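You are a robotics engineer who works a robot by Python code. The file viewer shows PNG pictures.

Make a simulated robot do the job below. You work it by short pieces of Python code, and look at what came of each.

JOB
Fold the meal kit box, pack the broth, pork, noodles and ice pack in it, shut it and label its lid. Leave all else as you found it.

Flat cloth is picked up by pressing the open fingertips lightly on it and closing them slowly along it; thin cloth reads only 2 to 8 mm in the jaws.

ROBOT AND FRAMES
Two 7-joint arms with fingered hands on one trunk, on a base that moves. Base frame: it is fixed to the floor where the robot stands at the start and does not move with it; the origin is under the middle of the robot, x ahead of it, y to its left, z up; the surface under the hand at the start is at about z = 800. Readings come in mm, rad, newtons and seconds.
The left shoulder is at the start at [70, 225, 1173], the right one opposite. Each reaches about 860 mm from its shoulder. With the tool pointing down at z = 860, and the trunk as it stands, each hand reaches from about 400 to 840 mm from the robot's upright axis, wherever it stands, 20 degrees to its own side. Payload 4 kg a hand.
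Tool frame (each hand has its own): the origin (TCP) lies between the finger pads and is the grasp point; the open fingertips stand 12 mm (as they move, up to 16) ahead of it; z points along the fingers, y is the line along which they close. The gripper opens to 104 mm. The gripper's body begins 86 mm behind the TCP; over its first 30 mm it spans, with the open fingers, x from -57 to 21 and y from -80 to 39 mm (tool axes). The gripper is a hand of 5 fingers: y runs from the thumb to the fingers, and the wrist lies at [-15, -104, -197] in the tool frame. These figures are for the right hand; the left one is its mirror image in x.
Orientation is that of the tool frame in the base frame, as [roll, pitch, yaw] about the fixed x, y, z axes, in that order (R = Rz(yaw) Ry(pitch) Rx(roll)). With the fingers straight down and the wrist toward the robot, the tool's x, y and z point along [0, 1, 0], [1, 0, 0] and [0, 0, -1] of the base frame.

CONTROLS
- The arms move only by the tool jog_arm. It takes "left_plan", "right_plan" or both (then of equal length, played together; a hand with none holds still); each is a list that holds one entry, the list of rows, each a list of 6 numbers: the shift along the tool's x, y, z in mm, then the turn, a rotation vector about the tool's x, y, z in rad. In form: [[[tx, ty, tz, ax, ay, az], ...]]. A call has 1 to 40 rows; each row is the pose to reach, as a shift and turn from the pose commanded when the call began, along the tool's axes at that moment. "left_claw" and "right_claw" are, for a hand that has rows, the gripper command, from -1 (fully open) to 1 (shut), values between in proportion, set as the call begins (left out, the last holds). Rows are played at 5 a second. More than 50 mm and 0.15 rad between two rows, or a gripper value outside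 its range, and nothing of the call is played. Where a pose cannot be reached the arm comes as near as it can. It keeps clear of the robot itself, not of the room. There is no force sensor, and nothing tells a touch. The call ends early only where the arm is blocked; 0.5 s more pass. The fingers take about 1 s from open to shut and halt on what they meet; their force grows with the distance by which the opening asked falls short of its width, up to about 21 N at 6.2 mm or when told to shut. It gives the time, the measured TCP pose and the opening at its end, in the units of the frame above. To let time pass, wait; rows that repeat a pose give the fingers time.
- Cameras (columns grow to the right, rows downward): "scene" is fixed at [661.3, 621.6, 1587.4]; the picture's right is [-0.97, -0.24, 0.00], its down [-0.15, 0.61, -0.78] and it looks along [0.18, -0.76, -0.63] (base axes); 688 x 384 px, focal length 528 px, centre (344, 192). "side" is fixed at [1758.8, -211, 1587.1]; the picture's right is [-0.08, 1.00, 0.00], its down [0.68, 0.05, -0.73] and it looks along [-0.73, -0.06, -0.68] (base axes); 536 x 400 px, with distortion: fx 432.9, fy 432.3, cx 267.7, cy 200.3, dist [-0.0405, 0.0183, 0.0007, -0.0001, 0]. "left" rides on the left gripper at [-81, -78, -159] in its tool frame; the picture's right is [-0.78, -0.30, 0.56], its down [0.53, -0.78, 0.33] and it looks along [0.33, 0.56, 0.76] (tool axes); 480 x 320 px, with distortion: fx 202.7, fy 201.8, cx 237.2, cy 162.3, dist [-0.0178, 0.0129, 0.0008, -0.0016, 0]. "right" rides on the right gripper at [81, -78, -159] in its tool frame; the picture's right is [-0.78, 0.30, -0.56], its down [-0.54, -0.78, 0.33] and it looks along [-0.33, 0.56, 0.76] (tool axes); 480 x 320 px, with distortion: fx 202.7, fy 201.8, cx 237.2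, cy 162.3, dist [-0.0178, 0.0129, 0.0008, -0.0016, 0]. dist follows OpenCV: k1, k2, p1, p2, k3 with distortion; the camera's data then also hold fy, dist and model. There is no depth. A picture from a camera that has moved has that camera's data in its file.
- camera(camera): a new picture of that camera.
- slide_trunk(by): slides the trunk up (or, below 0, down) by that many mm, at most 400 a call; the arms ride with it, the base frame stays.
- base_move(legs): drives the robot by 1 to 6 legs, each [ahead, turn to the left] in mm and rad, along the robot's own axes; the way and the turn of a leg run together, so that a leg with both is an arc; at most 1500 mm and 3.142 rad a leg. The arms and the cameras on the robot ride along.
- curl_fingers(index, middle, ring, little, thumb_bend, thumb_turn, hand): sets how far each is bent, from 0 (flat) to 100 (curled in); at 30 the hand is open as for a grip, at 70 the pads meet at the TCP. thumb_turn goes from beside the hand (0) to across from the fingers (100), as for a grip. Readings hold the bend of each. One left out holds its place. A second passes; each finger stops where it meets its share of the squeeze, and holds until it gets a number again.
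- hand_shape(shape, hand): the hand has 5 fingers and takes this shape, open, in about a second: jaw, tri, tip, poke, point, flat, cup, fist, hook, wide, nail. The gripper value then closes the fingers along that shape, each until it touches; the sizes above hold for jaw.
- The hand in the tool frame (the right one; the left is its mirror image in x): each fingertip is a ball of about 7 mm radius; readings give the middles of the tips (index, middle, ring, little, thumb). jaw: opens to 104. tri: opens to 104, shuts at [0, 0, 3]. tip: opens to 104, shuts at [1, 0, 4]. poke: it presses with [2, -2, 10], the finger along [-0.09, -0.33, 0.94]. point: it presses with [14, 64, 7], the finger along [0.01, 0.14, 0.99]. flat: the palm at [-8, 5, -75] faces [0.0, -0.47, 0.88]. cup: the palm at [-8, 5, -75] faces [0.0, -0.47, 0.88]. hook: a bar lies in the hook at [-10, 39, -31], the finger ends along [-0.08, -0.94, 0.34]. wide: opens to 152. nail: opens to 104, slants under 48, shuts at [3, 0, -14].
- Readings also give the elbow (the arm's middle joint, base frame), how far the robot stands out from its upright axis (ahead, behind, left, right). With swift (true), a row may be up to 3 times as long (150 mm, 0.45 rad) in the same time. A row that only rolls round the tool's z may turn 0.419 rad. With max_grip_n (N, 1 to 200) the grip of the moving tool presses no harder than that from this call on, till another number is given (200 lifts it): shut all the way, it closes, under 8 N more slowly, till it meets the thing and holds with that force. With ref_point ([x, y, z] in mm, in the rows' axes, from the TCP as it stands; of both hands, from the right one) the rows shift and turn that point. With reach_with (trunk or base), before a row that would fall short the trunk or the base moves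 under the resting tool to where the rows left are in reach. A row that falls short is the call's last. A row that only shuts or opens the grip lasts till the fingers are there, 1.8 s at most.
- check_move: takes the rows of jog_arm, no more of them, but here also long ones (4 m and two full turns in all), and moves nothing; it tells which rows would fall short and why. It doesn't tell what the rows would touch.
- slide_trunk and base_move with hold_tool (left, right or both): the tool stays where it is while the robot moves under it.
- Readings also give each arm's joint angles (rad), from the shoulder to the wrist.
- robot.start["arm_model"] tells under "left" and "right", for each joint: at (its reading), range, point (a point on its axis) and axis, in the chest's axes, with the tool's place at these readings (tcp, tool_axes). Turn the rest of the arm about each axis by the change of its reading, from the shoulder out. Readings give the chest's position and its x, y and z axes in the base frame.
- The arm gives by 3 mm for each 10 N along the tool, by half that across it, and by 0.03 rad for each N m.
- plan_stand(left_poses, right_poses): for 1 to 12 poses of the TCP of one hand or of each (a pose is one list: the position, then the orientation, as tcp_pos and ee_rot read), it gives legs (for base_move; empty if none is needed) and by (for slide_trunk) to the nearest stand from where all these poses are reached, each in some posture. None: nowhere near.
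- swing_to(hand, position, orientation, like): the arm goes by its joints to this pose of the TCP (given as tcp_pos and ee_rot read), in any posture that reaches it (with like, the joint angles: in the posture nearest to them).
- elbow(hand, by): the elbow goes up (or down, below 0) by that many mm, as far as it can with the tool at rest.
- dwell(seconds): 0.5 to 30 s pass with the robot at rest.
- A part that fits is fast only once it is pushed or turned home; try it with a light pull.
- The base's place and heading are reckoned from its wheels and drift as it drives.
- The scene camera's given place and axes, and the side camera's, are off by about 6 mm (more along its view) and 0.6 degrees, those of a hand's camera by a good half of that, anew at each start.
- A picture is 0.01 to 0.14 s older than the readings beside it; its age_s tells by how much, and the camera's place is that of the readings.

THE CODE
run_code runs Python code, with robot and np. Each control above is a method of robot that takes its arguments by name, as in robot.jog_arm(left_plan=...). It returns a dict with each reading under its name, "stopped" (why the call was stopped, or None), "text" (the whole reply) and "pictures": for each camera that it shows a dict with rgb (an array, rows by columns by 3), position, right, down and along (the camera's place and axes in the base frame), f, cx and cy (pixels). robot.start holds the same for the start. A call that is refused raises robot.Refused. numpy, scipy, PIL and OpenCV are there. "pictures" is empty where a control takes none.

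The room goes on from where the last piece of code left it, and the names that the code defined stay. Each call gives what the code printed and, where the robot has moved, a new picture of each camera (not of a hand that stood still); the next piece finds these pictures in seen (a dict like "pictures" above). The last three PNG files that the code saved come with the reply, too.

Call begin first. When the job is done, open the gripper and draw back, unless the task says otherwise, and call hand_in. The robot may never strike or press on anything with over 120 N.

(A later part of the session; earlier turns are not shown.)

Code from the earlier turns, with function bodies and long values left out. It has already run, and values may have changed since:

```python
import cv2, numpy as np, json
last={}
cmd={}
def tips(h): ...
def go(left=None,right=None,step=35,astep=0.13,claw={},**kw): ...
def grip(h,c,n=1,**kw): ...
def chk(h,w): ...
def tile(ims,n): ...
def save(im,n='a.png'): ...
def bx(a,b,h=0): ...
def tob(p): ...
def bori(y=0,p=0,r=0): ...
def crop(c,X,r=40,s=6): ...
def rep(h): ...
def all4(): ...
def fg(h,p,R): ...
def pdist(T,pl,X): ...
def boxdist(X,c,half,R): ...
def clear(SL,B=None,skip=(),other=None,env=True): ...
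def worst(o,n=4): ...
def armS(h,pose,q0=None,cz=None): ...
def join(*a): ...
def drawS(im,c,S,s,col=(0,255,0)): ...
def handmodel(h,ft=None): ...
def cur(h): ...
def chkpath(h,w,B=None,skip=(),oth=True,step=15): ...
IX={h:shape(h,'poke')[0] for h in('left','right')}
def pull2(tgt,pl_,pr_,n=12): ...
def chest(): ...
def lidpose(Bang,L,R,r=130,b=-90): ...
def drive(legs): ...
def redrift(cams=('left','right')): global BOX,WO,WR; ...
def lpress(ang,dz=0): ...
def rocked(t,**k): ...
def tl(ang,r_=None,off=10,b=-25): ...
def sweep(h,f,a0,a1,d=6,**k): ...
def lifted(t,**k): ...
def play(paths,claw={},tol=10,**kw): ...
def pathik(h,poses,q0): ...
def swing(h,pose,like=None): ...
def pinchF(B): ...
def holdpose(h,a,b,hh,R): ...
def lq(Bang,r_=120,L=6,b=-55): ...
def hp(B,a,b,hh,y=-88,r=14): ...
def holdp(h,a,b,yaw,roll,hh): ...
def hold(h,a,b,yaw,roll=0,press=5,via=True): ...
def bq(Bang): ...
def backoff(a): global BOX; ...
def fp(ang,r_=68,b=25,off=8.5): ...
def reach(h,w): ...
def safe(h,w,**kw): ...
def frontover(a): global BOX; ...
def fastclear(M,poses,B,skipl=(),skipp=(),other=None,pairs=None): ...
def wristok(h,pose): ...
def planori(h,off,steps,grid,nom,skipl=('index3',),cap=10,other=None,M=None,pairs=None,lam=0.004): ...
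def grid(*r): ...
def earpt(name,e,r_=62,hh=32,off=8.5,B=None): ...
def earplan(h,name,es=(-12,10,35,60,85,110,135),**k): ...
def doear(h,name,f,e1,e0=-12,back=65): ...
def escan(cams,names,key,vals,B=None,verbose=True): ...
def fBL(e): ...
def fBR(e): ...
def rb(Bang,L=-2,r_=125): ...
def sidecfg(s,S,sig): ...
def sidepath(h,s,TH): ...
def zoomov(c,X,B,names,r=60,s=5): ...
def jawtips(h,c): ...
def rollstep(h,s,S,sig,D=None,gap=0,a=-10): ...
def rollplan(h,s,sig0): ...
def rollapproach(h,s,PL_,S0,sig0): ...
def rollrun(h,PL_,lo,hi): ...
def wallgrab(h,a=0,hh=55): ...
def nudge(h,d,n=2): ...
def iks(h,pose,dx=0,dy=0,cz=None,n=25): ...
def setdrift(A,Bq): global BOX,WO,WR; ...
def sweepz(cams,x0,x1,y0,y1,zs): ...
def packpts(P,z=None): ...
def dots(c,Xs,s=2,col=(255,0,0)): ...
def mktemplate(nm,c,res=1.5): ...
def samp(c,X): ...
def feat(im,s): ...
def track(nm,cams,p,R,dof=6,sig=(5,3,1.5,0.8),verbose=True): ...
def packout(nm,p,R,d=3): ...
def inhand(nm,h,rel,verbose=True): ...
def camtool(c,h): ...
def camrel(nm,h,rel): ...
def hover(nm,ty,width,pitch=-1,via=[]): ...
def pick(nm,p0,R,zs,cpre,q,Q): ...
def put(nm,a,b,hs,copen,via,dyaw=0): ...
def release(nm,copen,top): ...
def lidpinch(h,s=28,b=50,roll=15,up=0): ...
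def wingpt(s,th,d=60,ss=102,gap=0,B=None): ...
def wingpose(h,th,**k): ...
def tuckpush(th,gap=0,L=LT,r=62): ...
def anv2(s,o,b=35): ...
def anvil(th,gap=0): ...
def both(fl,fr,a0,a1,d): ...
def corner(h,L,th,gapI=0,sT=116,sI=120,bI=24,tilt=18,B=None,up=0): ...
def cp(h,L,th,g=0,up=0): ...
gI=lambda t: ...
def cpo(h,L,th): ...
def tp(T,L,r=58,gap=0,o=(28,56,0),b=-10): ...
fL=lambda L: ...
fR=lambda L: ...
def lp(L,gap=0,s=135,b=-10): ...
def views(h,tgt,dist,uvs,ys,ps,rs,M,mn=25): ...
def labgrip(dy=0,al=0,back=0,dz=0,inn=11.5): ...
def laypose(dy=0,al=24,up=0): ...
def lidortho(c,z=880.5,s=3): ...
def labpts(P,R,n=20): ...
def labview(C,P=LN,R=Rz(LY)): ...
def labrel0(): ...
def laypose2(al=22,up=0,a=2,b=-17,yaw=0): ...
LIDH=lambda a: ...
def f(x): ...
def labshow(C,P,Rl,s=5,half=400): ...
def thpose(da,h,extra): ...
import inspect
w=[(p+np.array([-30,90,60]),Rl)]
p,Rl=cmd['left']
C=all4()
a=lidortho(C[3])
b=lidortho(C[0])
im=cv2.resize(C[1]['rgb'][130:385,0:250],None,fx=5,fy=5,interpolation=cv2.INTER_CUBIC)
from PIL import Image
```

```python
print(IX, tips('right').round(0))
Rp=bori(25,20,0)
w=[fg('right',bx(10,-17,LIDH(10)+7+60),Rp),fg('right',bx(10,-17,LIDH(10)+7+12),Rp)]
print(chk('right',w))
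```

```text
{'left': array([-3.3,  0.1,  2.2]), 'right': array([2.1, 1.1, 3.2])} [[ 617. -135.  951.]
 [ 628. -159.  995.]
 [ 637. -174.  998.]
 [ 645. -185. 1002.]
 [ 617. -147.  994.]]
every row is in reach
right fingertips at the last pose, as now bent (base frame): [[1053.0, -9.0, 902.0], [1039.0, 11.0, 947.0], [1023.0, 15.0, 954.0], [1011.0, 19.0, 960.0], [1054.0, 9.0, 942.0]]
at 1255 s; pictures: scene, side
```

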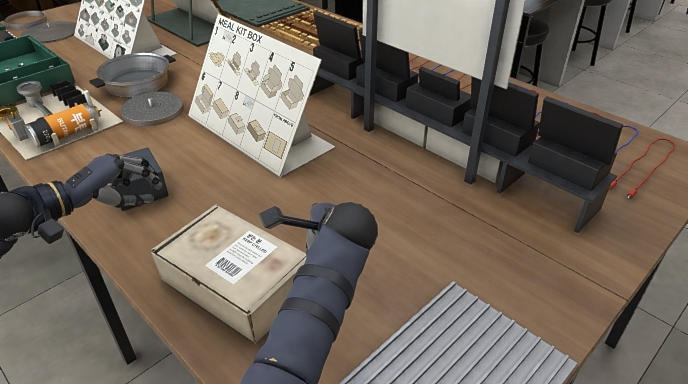

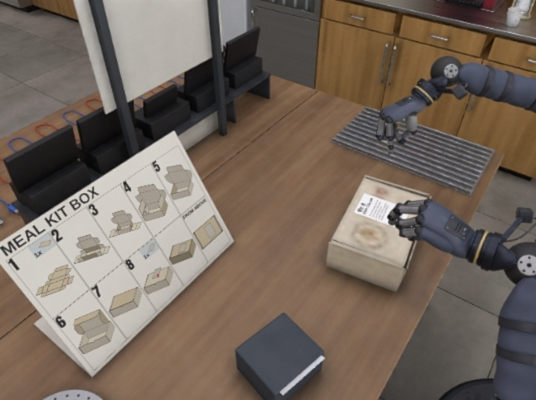

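```python
p,Rl=cmd['left']
wl=[(p+np.array([10,140,20]),Rl)]
reach('left',wl); go(left=wl,step=30)
go(right=w,step=20)
go(right=fg('right',bx(10,-17,LIDH(10)+7+3),Rp),step=4)
print(tob(tips('right')[0]).round(1),rep('right'))
C=all4()
save(tile([crop(C[0],bx(10,-17,80),45,8),crop(C[1],bx(10,-17,80),45,8)],2))
```

```text
Traceback (most recent call last):
  File "code223", line 3, in <module>
    reach('left',wl); go(left=wl,step=30)
    ~~~~~^^^^^^^^^^^
  File "code86", line 5, in reach
    if not t.startswith('every row is in reach'): raise RuntimeError(t[:500])
                                                  ^^^^^^^^^^^^^^^^^^^^^^^^^^^
RuntimeError: left hand would fall short: row 1 (row 1: joint 4 at its end (1 is at the shoulder); short by 83.0 mm and 0.0 rad; the last pose is in reach with the trunk moved by 50.0 mm; with reach_with the robot looks for a place from which the rows are in reach)
left fingertips at the last pose, as now bent (base frame): [[1313.0, -97.0, 1030.0], [1328.0, -105.0, 1027.0], [1374.0, -66.0, 1049.0], [1387.0, -67.0, 1052.0], [1327.0, -83.0, 1009.0]]
at 1255 s; pictures: scene, side
```

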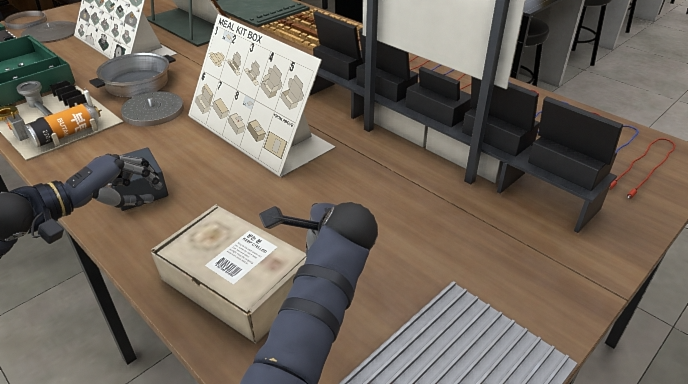

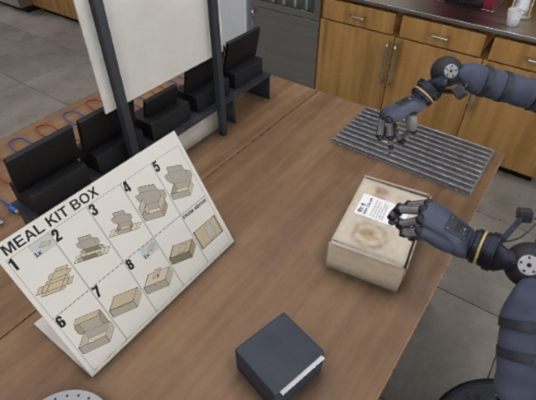

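```python
p,Rl=cmd['left']
wl=[(np.array([610,270,1010.]),Rl)]
print(chk('left',wl))
reach('left',wl); go(left=wl,step=30)
go(right=w,step=20)
go(right=fg('right',bx(10,-17,LIDH(10)+7+3),Rp),step=4)
print(tob(tips('right')[0]).round(1),rep('right'))
C=all4()
save(tile([crop(C[0],bx(10,-17,80),45,8),crop(C[1],bx(10,-17,80),45,8)],2))
```

```text
every row is in reach
left fingertips at the last pose, as now bent (base frame): [[1244.0, -194.0, 1018.0], [1259.0, -201.0, 1014.0], [1305.0, -162.0, 1037.0], [1318.0, -163.0, 1039.0], [1258.0, -179.0, 997.0]]
[  7.6 -16.2  90.1] [-0.7  0.6  0.1]
at 1260 s; pictures: scene, right, left, side, a.png
```

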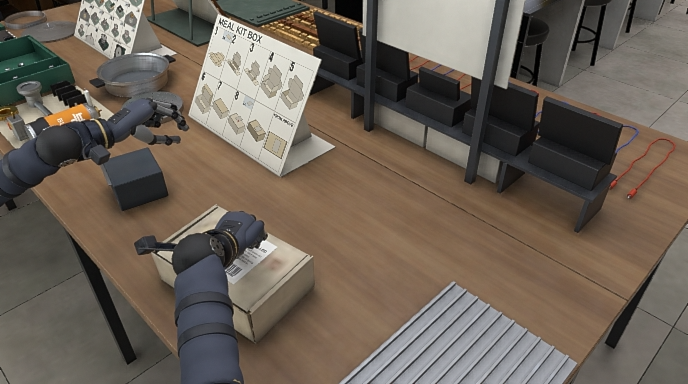

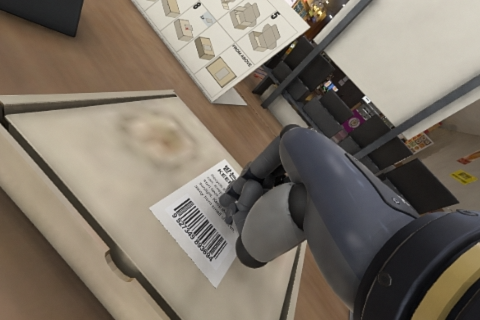

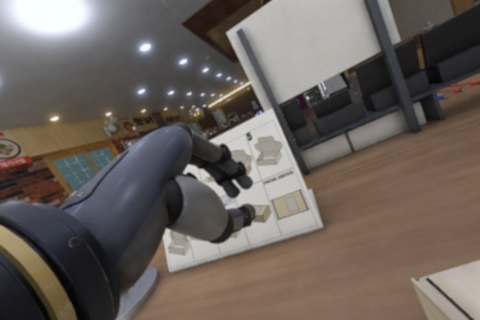

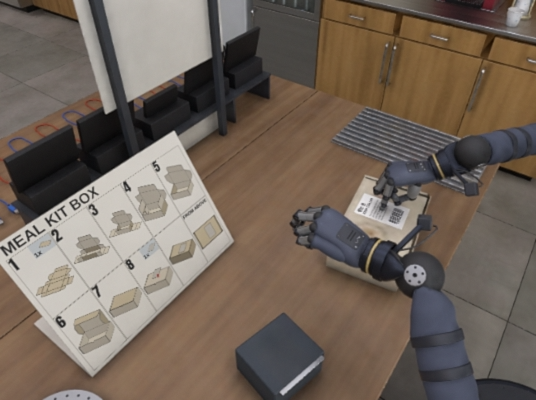

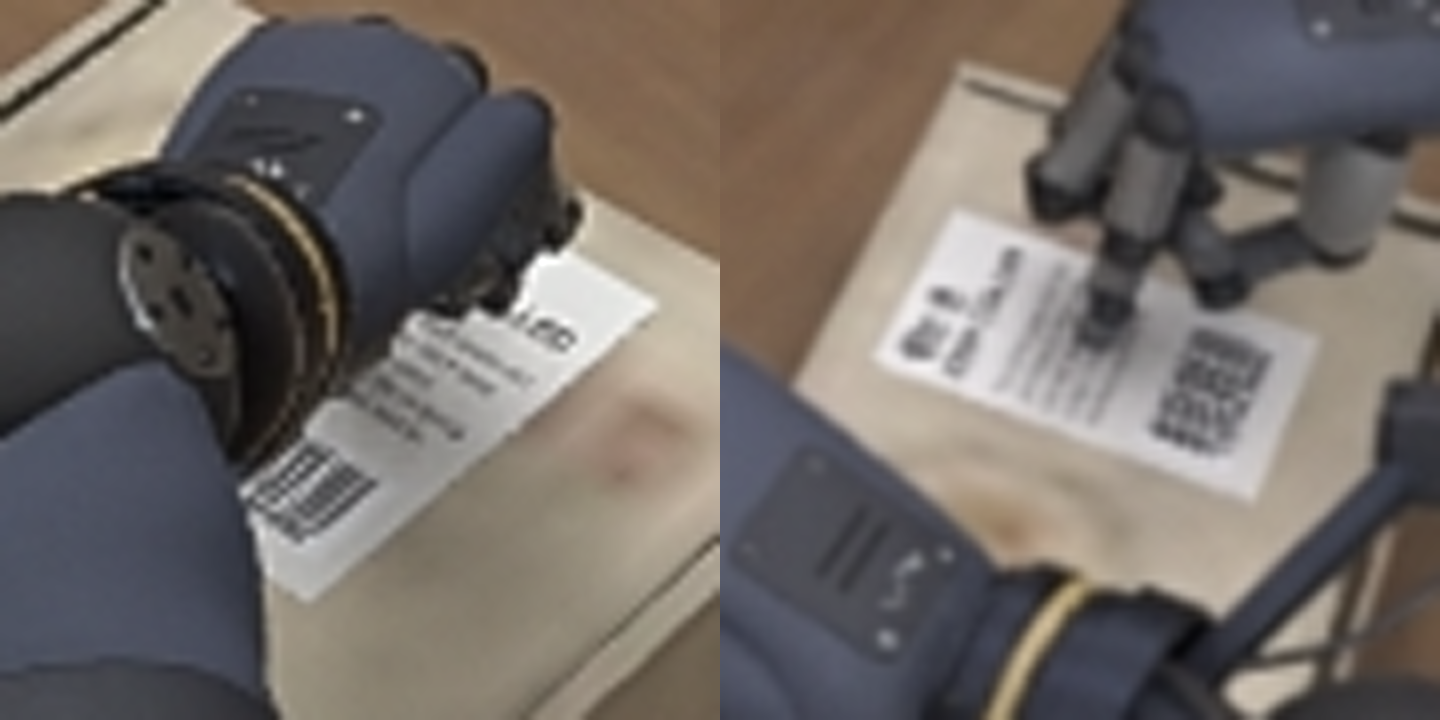

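```python
C0=C
def labcmp(Ca,Cb):
    ims=[lidortho(Ca[3]),lidortho(Cb[3]),lidortho(Ca[0]),lidortho(Cb[0])]
    save(tile(ims,2))
go(right=fg('right',bx(12,-17,LIDH(10)+7-0.7),Rp),step=1.5)
print(tob(tips('right')[0]).round(1),rep('right'))
go(right=fg('right',bx(8,-17,LIDH(6)+7-0.7),Rp),step=1.5)
print(tob(tips('right')[0]).round(1),rep('right'))
C=all4(); labcmp(C0,C)
```

```text
[  9.5 -14.6  86.5] [-0.7  2.2  0.2]
[  7.2 -16.1  87.9] [-0.2  1.3  1.4]
at 1262 s; pictures: scene, right, side, a.png
```

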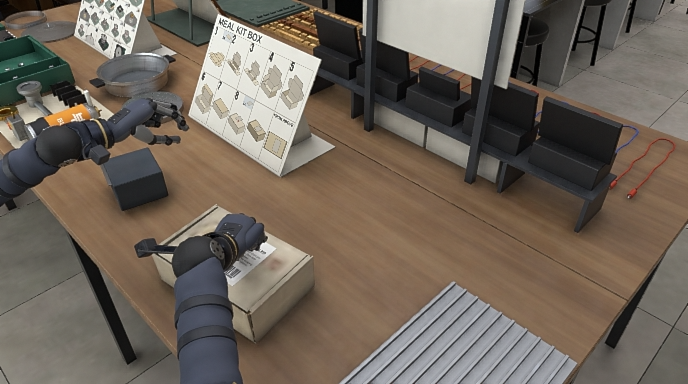

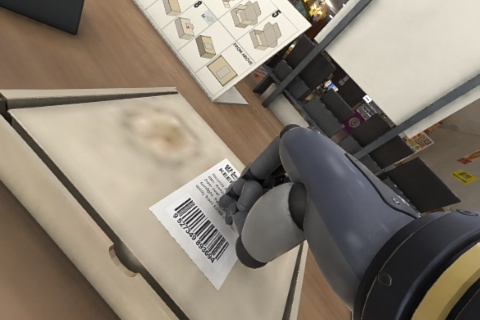

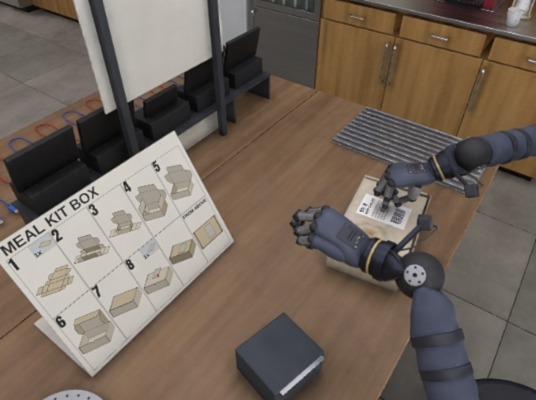

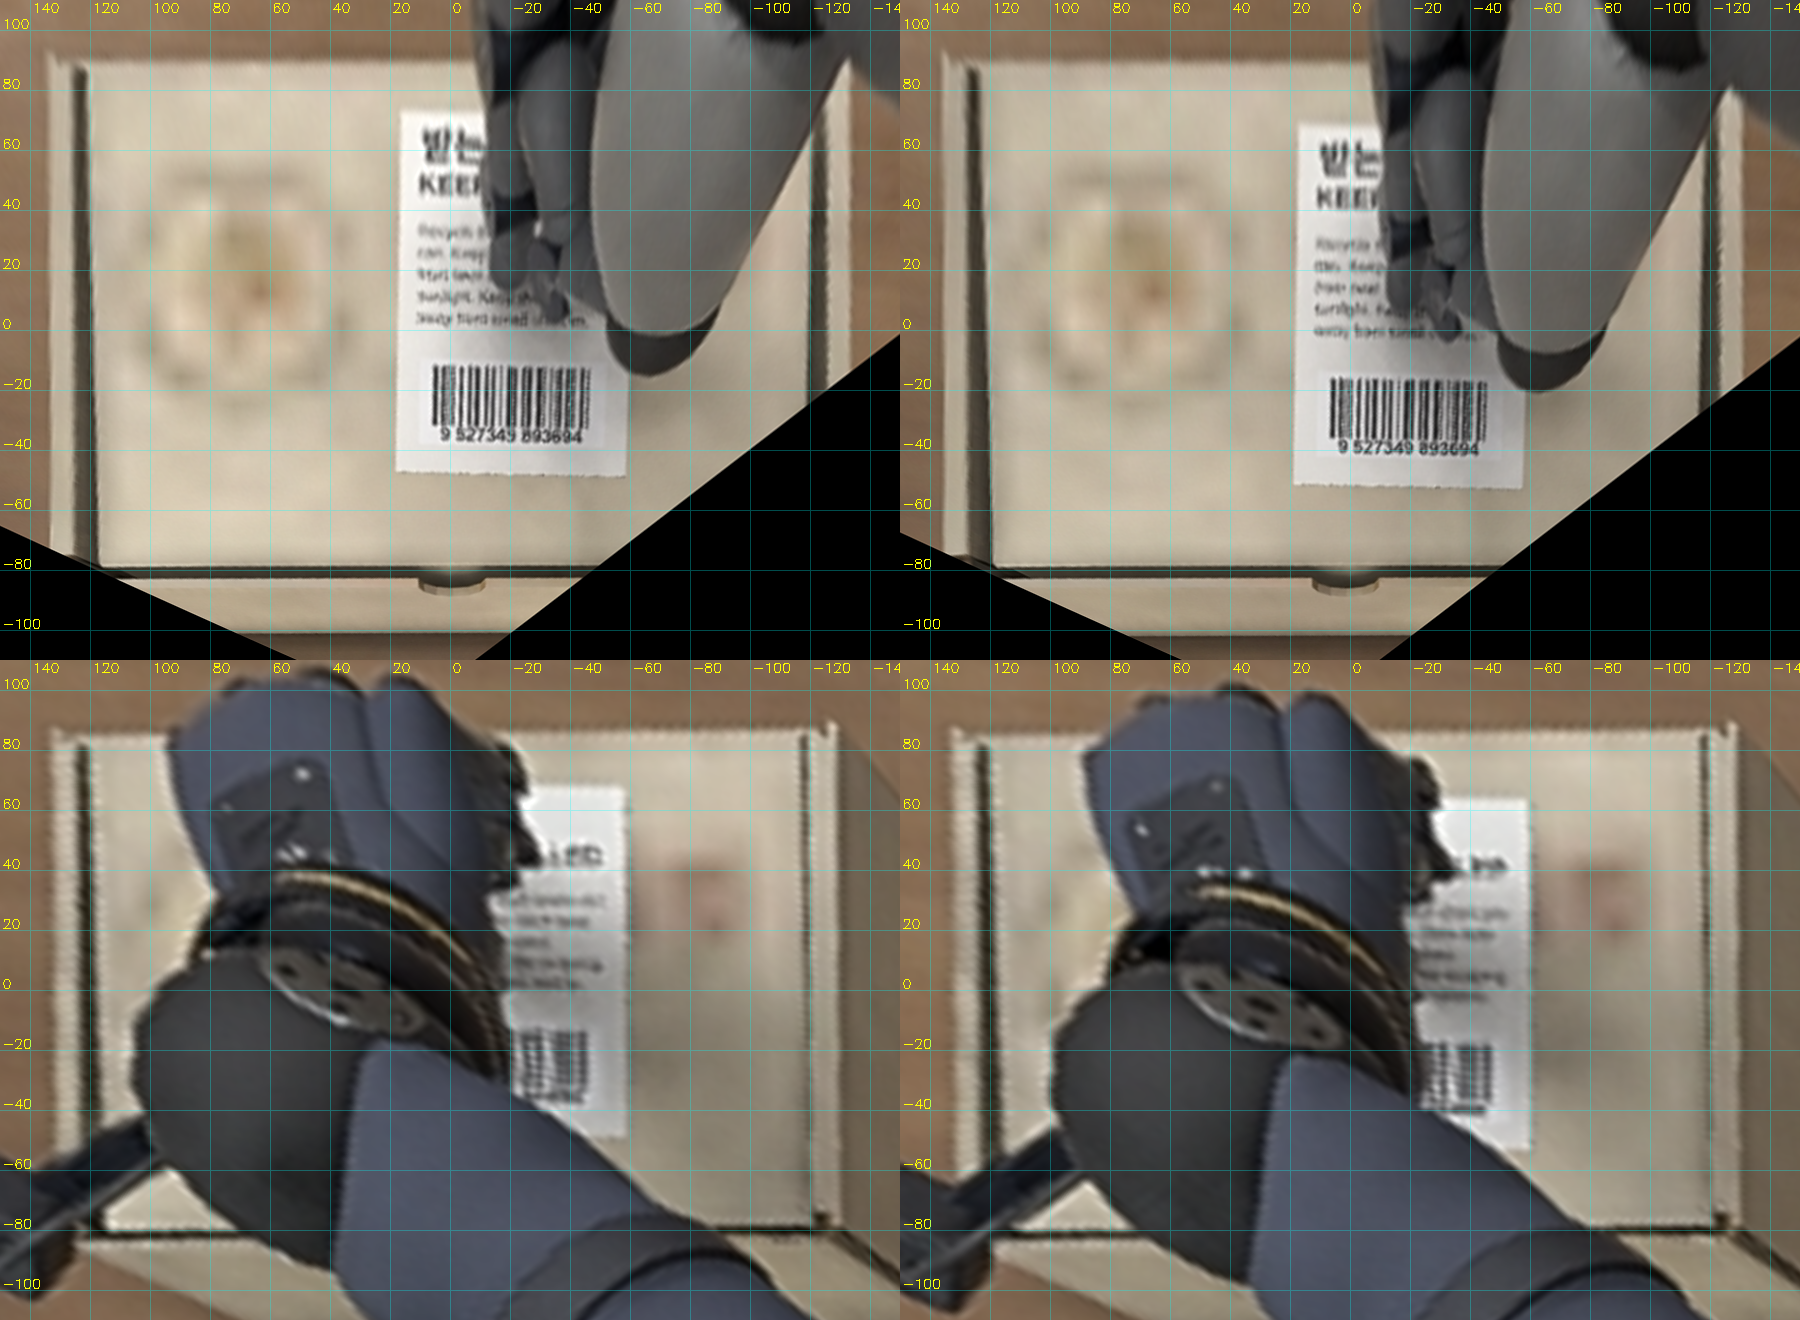

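```python
C0=C
go(right=fg('right',bx(5,-16,LIDH(3)+7-0.7),Rp),step=1.5)
print(tob(tips('right')[0]).round(1),rep('right'))
C=all4(); labcmp(C0,C)
Image.fromarray(np.hstack([cv2.resize(C[3]['rgb'][0:130,150:310],None,fx=6,fy=6,interpolation=cv2.INTER_CUBIC),cv2.resize(C[2]['rgb'][120:250,200:350],None,fx=6,fy=6,interpolation=cv2.INTER_CUBIC)])).save('o2.png')
```

```text
[  4.4 -14.5  86.8] [-0.8  1.8  0.2]
at 1263 s; pictures: scene, right, side, a.png, o2.png
```

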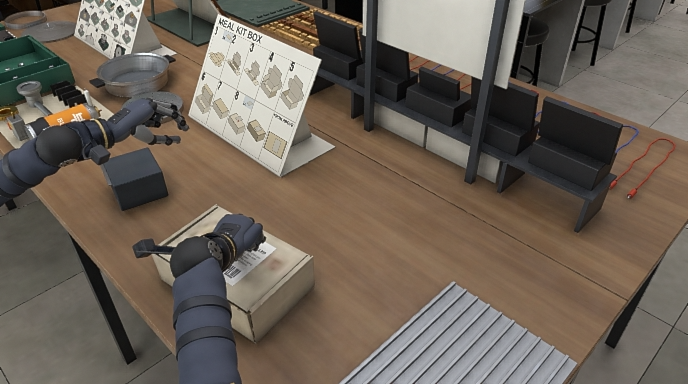

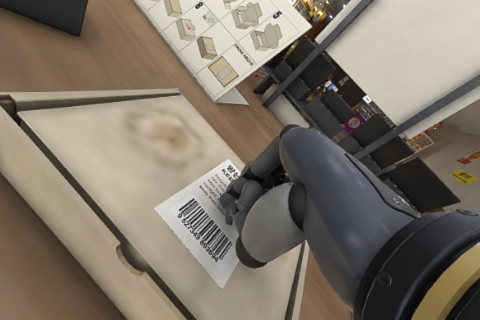

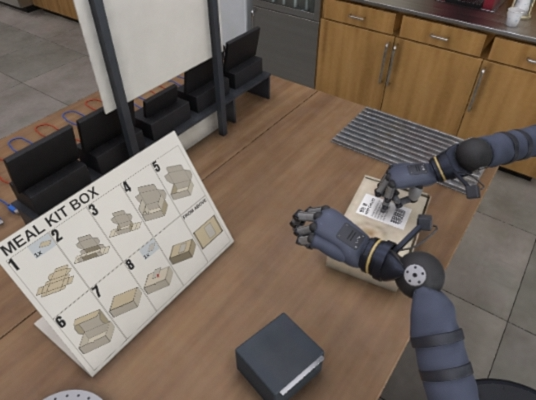

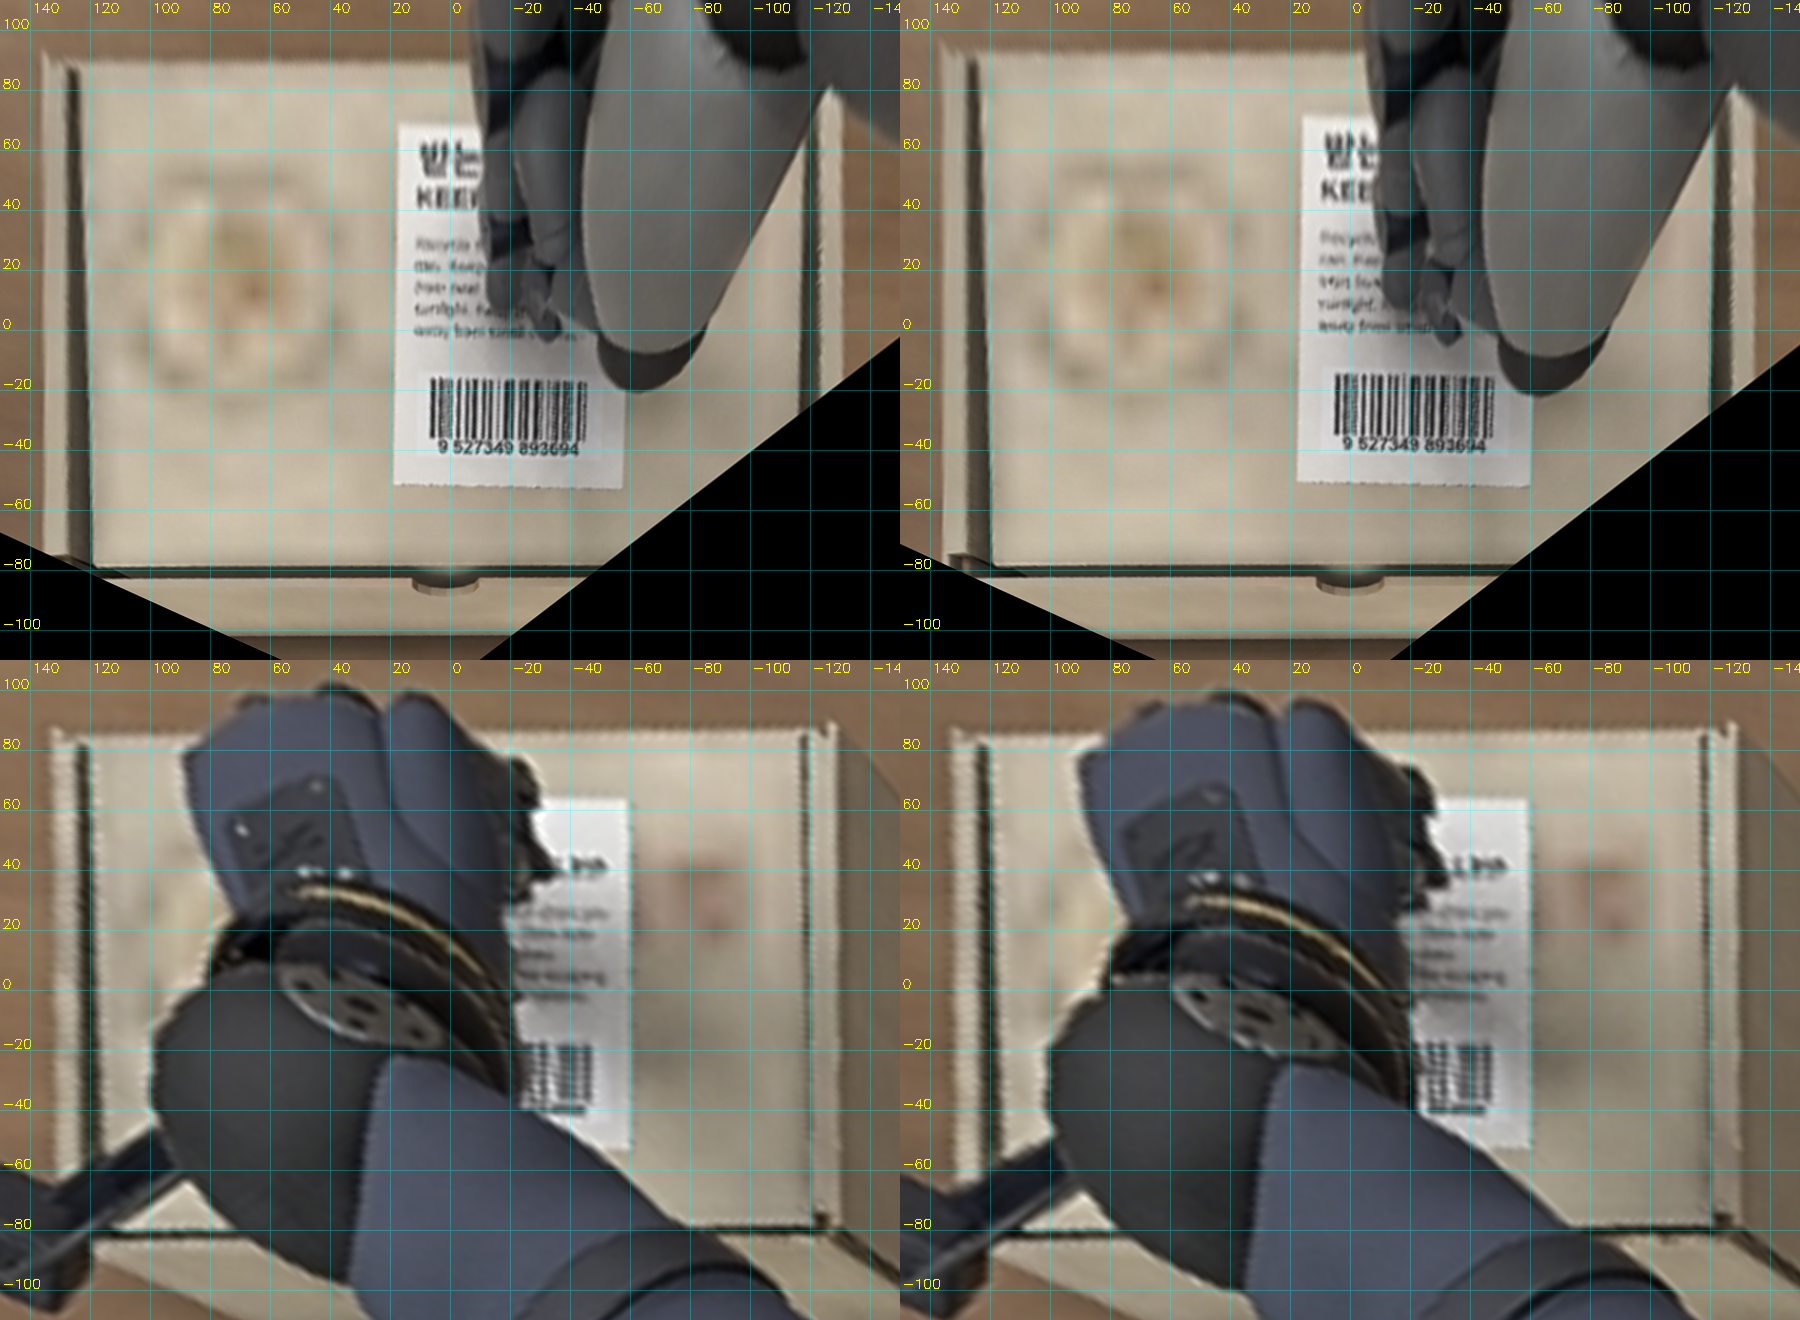

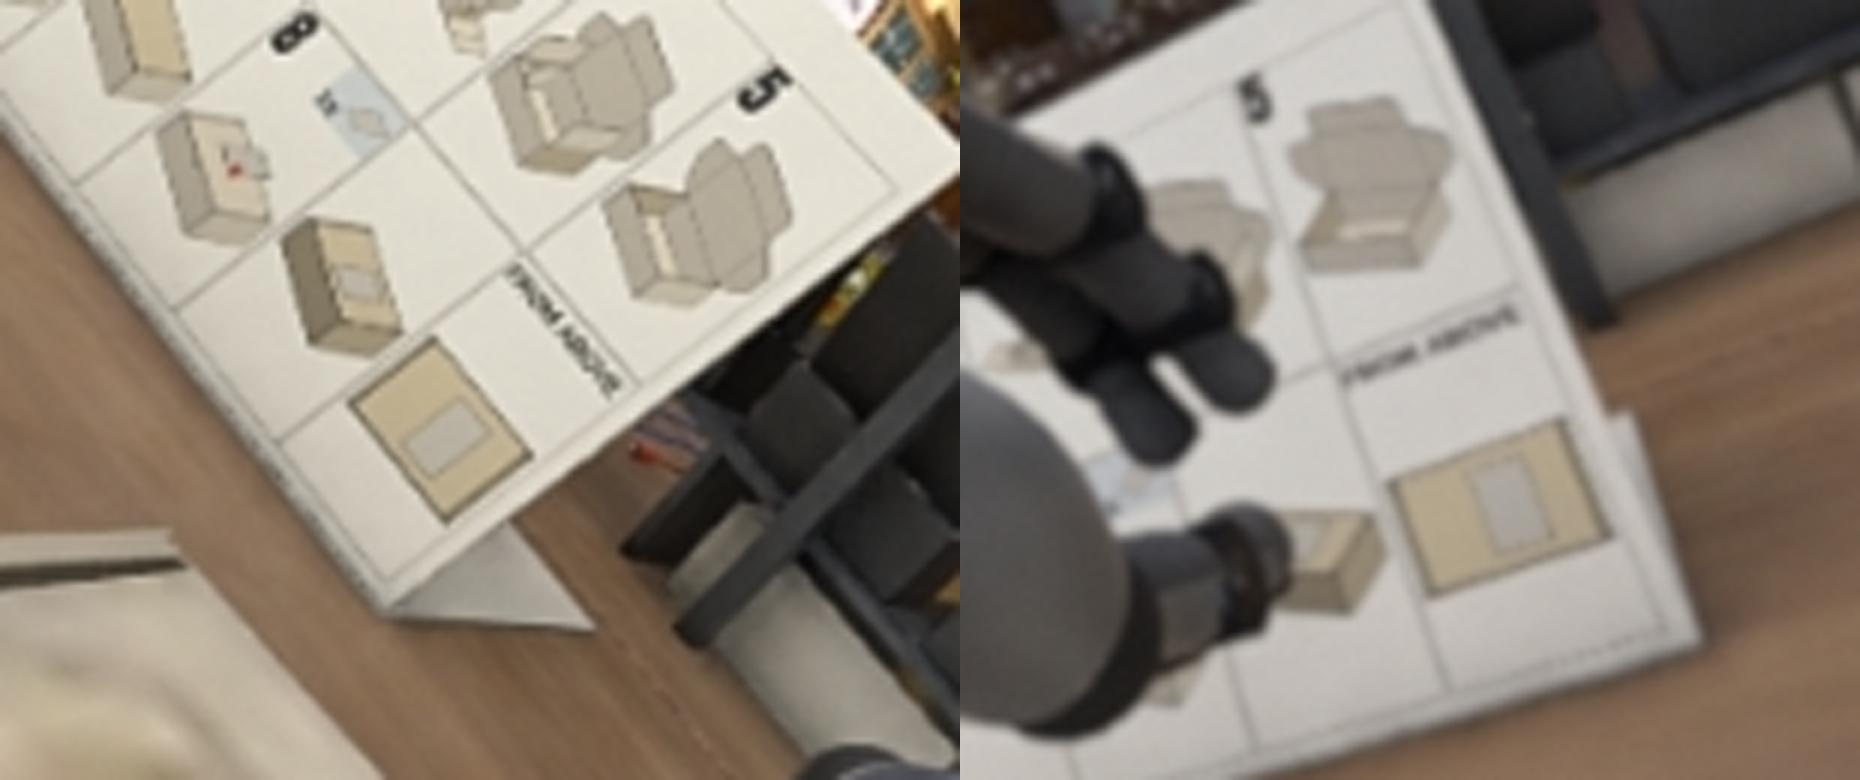

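```python
C0=C
for d in (2,3.5,5):
    go(right=fg('right',bx(6,-17,LIDH(5)+7-d),Rp),step=1.5); grip('right',-1 if False else last.get('right_claw',None) or 0,1) if False else nudge('right',[0,0,0],3)
    print(d,tob(tips('right')[0]).round(1),rep('right'))
C=all4(); 
save(np.vstack([np.hstack([cv2.resize(c[3]['rgb'][60:320,0:300],None,fx=3,fy=3,interpolation=cv2.INTER_CUBIC) for c in (C0,C)]),np.hstack([cv2.resize(c[0]['rgb'][195:351,140:320],None,fx=5,fy=5,interpolation=cv2.INTER_CUBIC) for c in (C0,C)])]))
```

```text
2 [  5.6 -15.3  86.3] [-0.6  2.   1. ]
3.5 [  6.2 -15.8  87. ] [-0.1  1.5  3.2]
5 [  4.6 -15.9  87.5] [-1.3  1.5  5.3]
at 1267 s; pictures: scene, side, a.png
```

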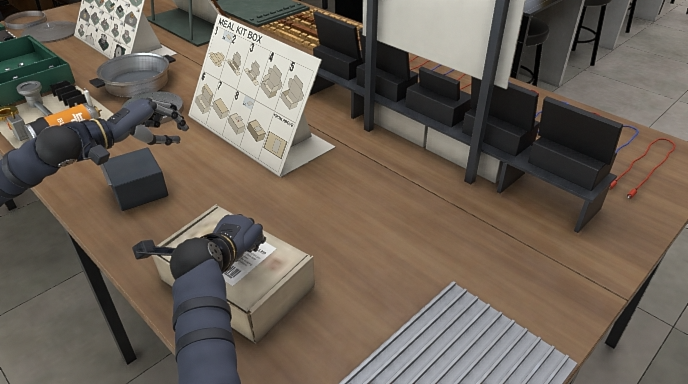

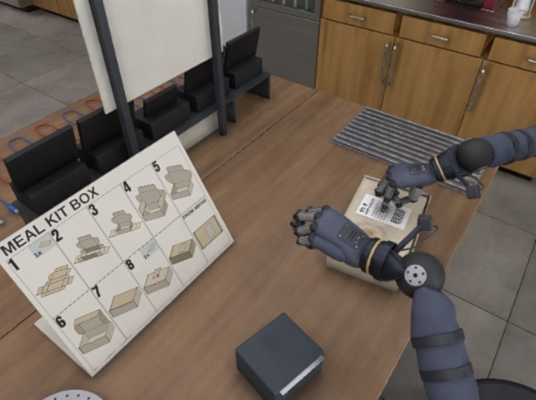

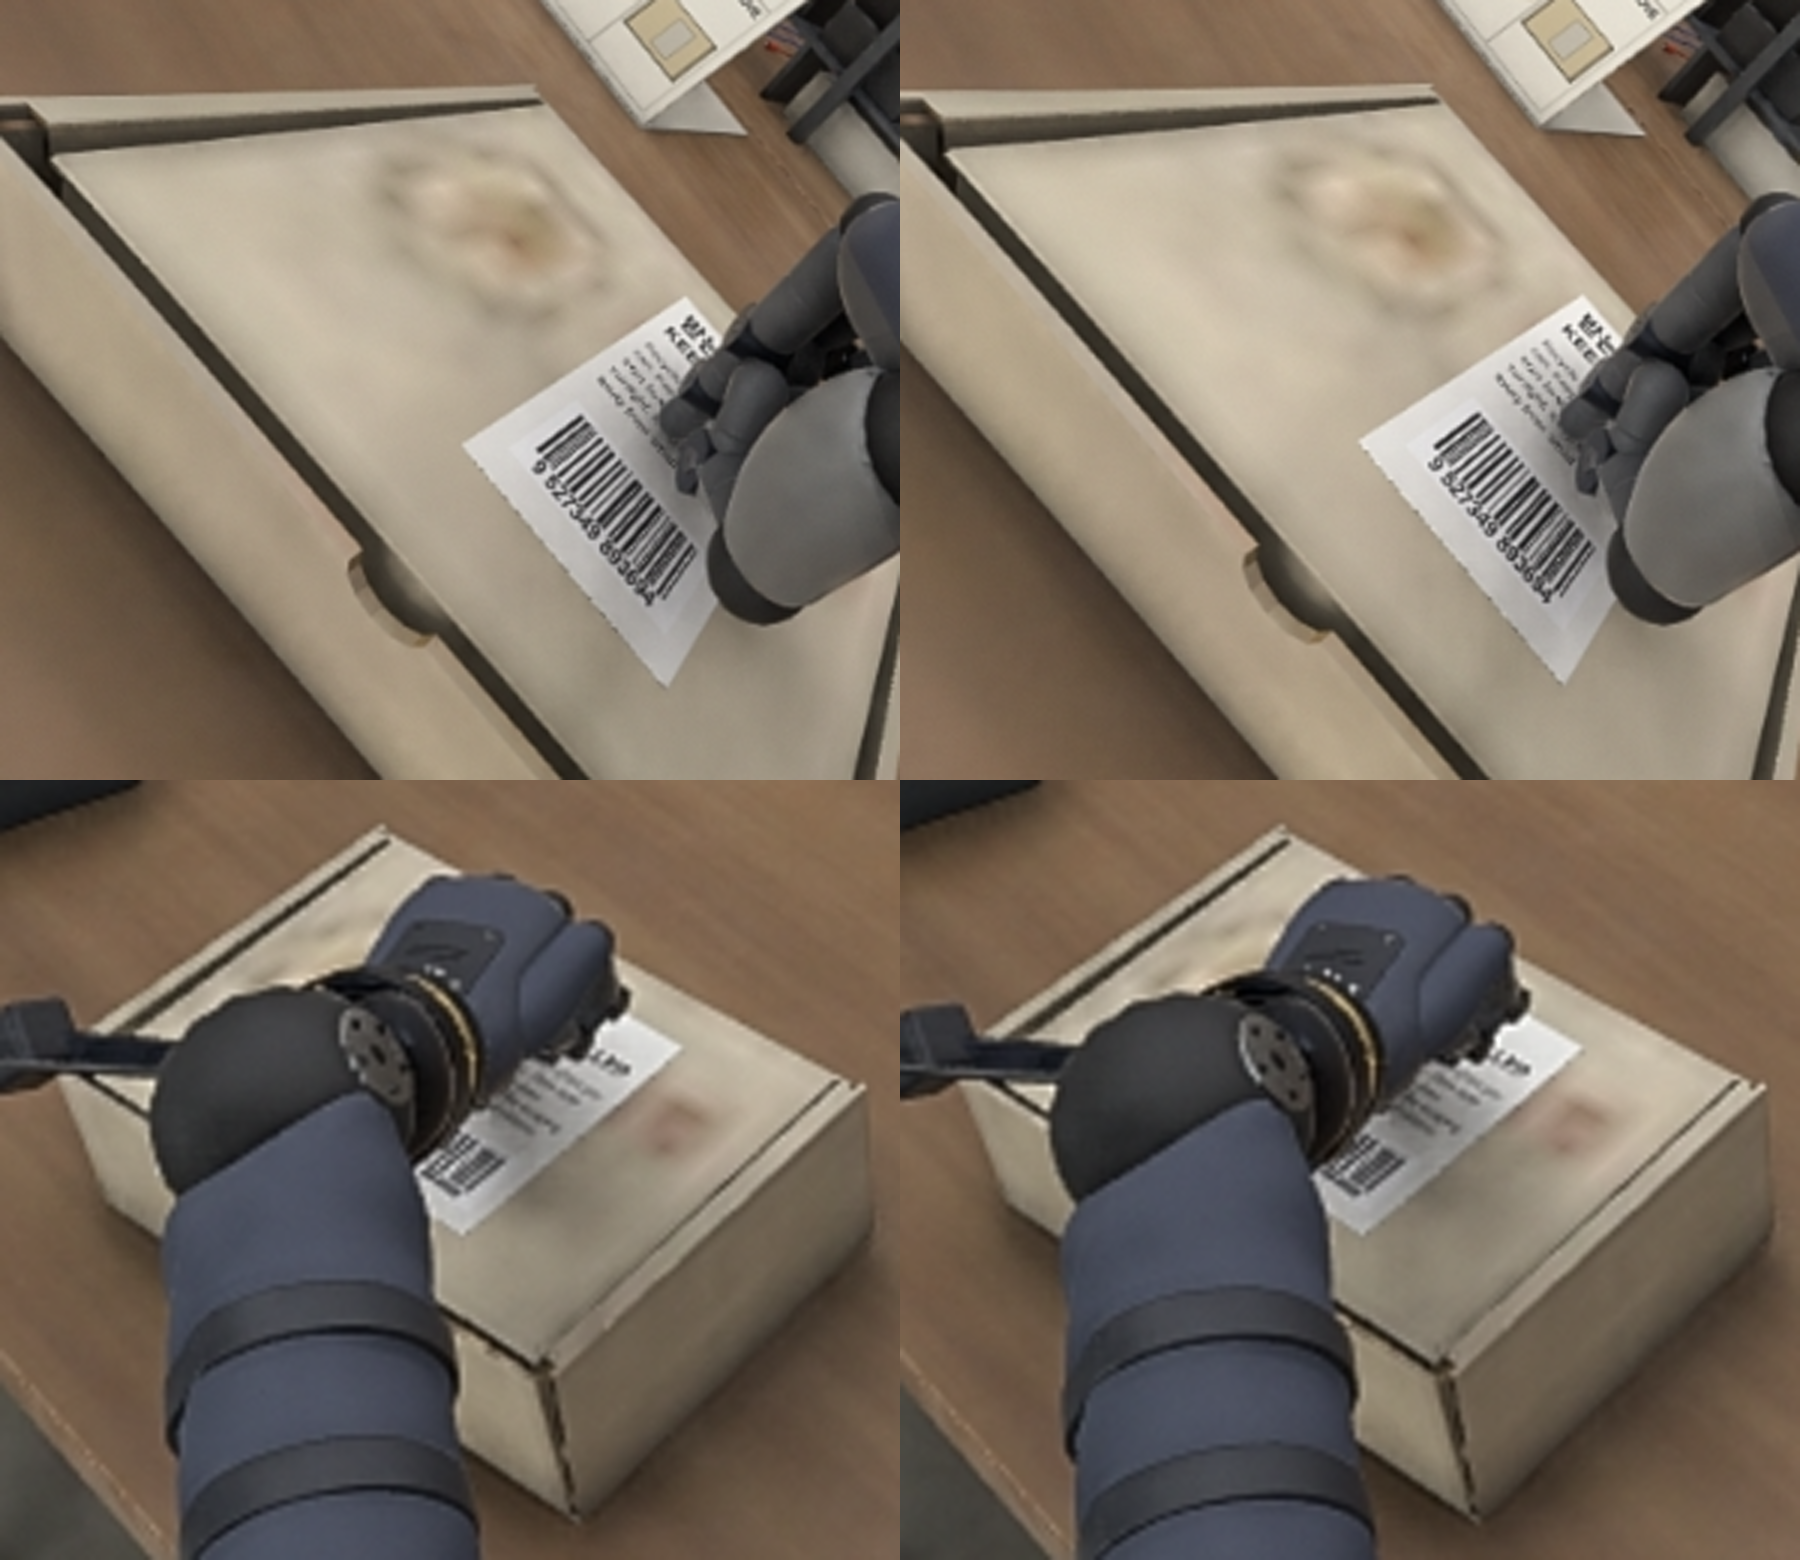

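```python
def pp(a,b,d): return fg('right',bx(a,b,LIDH(a)+7-d),Rp)
go(right=pp(6,-17,-8),step=5)
pts=[(6,-46),(-38,-46),(-38,-19),(-38,7),(6,7),(53,7),(53,-19),(53,-46)]
reach('right',[pp(a,b,-8) for a,b in pts])
for a,b in pts:
    go(right=[pp(a,b,-8)],step=20)
    go(right=[pp(a,b,-1),pp(a,b,1.5),pp(a,b,4),pp(a,b,4.01),pp(a,b,4.02)],step=5)
    print((a,b),tob(tips('right')[0]).round(1),rep('right'))
    go(right=[pp(a,b,-8)],step=6)
go(right=[pp(53,-46,-50)],step=20)
C=all4()
save(tile([lidortho(C[3]),lidortho(C[0])],2))
```

```text
(6, -46) [  5.7 -44.9  86.8] [0.2 1.5 3.4]
(-38, -46) [-38.1 -46.   84.7] [-0.   0.   2.9]
(-38, -19) [-40.1 -17.1  85.9] [-0.9  2.   3.8]
(-38, 7) [-37.3   9.   86.3] [0.3 1.9 4. ]
(6, 7) [ 6.8  7.7 86.3] [0.4 0.6 3.1]
(53, 7) [53.3  8.9 88.4] [-0.2  2.2  4.2]
(53, -19) [ 52.2 -18.9  86.4] [-1.3  0.4  2.2]
(53, -46) [ 52.9 -44.4  87.2] [-0.6  1.9  3. ]
at 1295 s; pictures: scene, right, side, a.png
```

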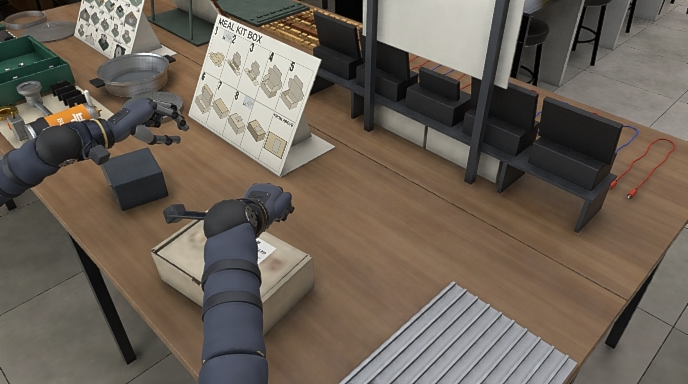

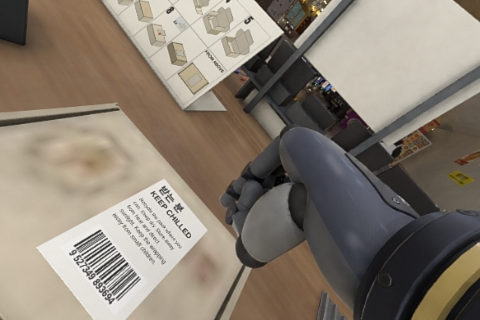

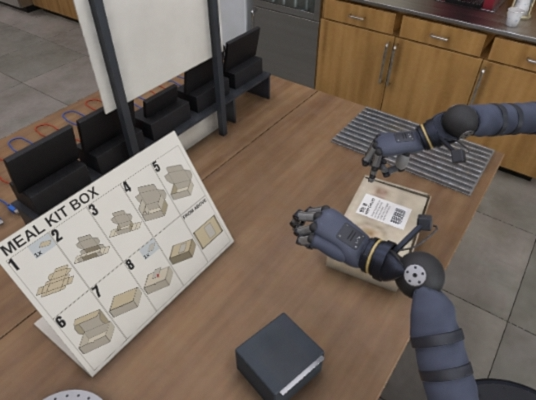

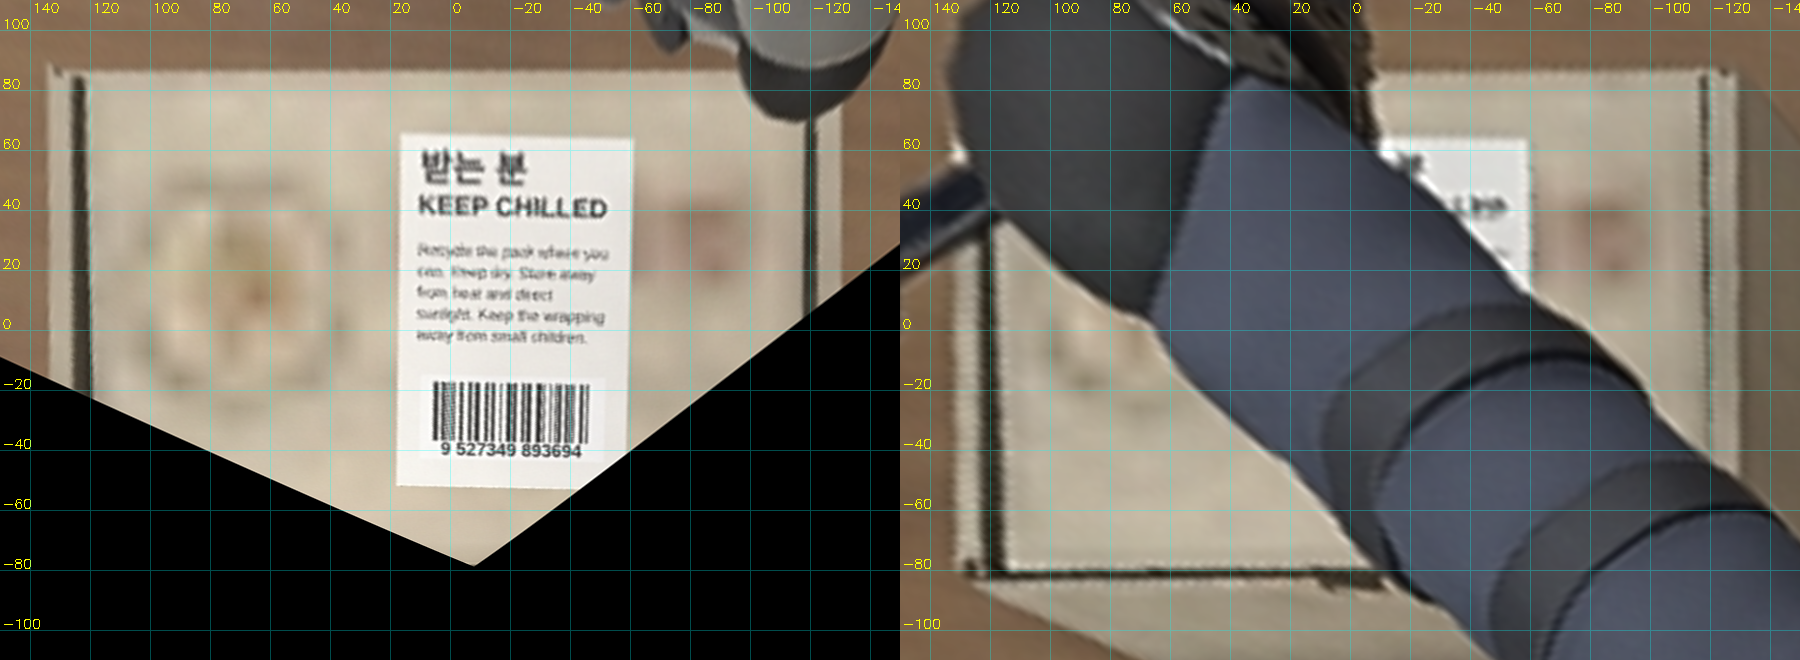

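```python
go(right=[pp(12,-19,-8)],step=20)
C0=all4()
go(right=[pp(12,-19,1.0)],step=2.5)
print(tob(tips('right')[0]).round(1),rep('right'))
go(right=[pp(4,-19,1.0)],step=1.5)
print(tob(tips('right')[0]).round(1),rep('right'))
go(right=[pp(4,-19,-8)],step=4)
go(right=[pp(12,-19,-8)],step=10)
C=all4(); labcmp(C0,C)
```

```text
[ 11.3 -17.9  87.4] [0.4 1.3 1. ]
[  3.1 -16.9  87.9] [-1.1  2.1  1.6]
at 1301 s; pictures: scene, right, side, a.png
```

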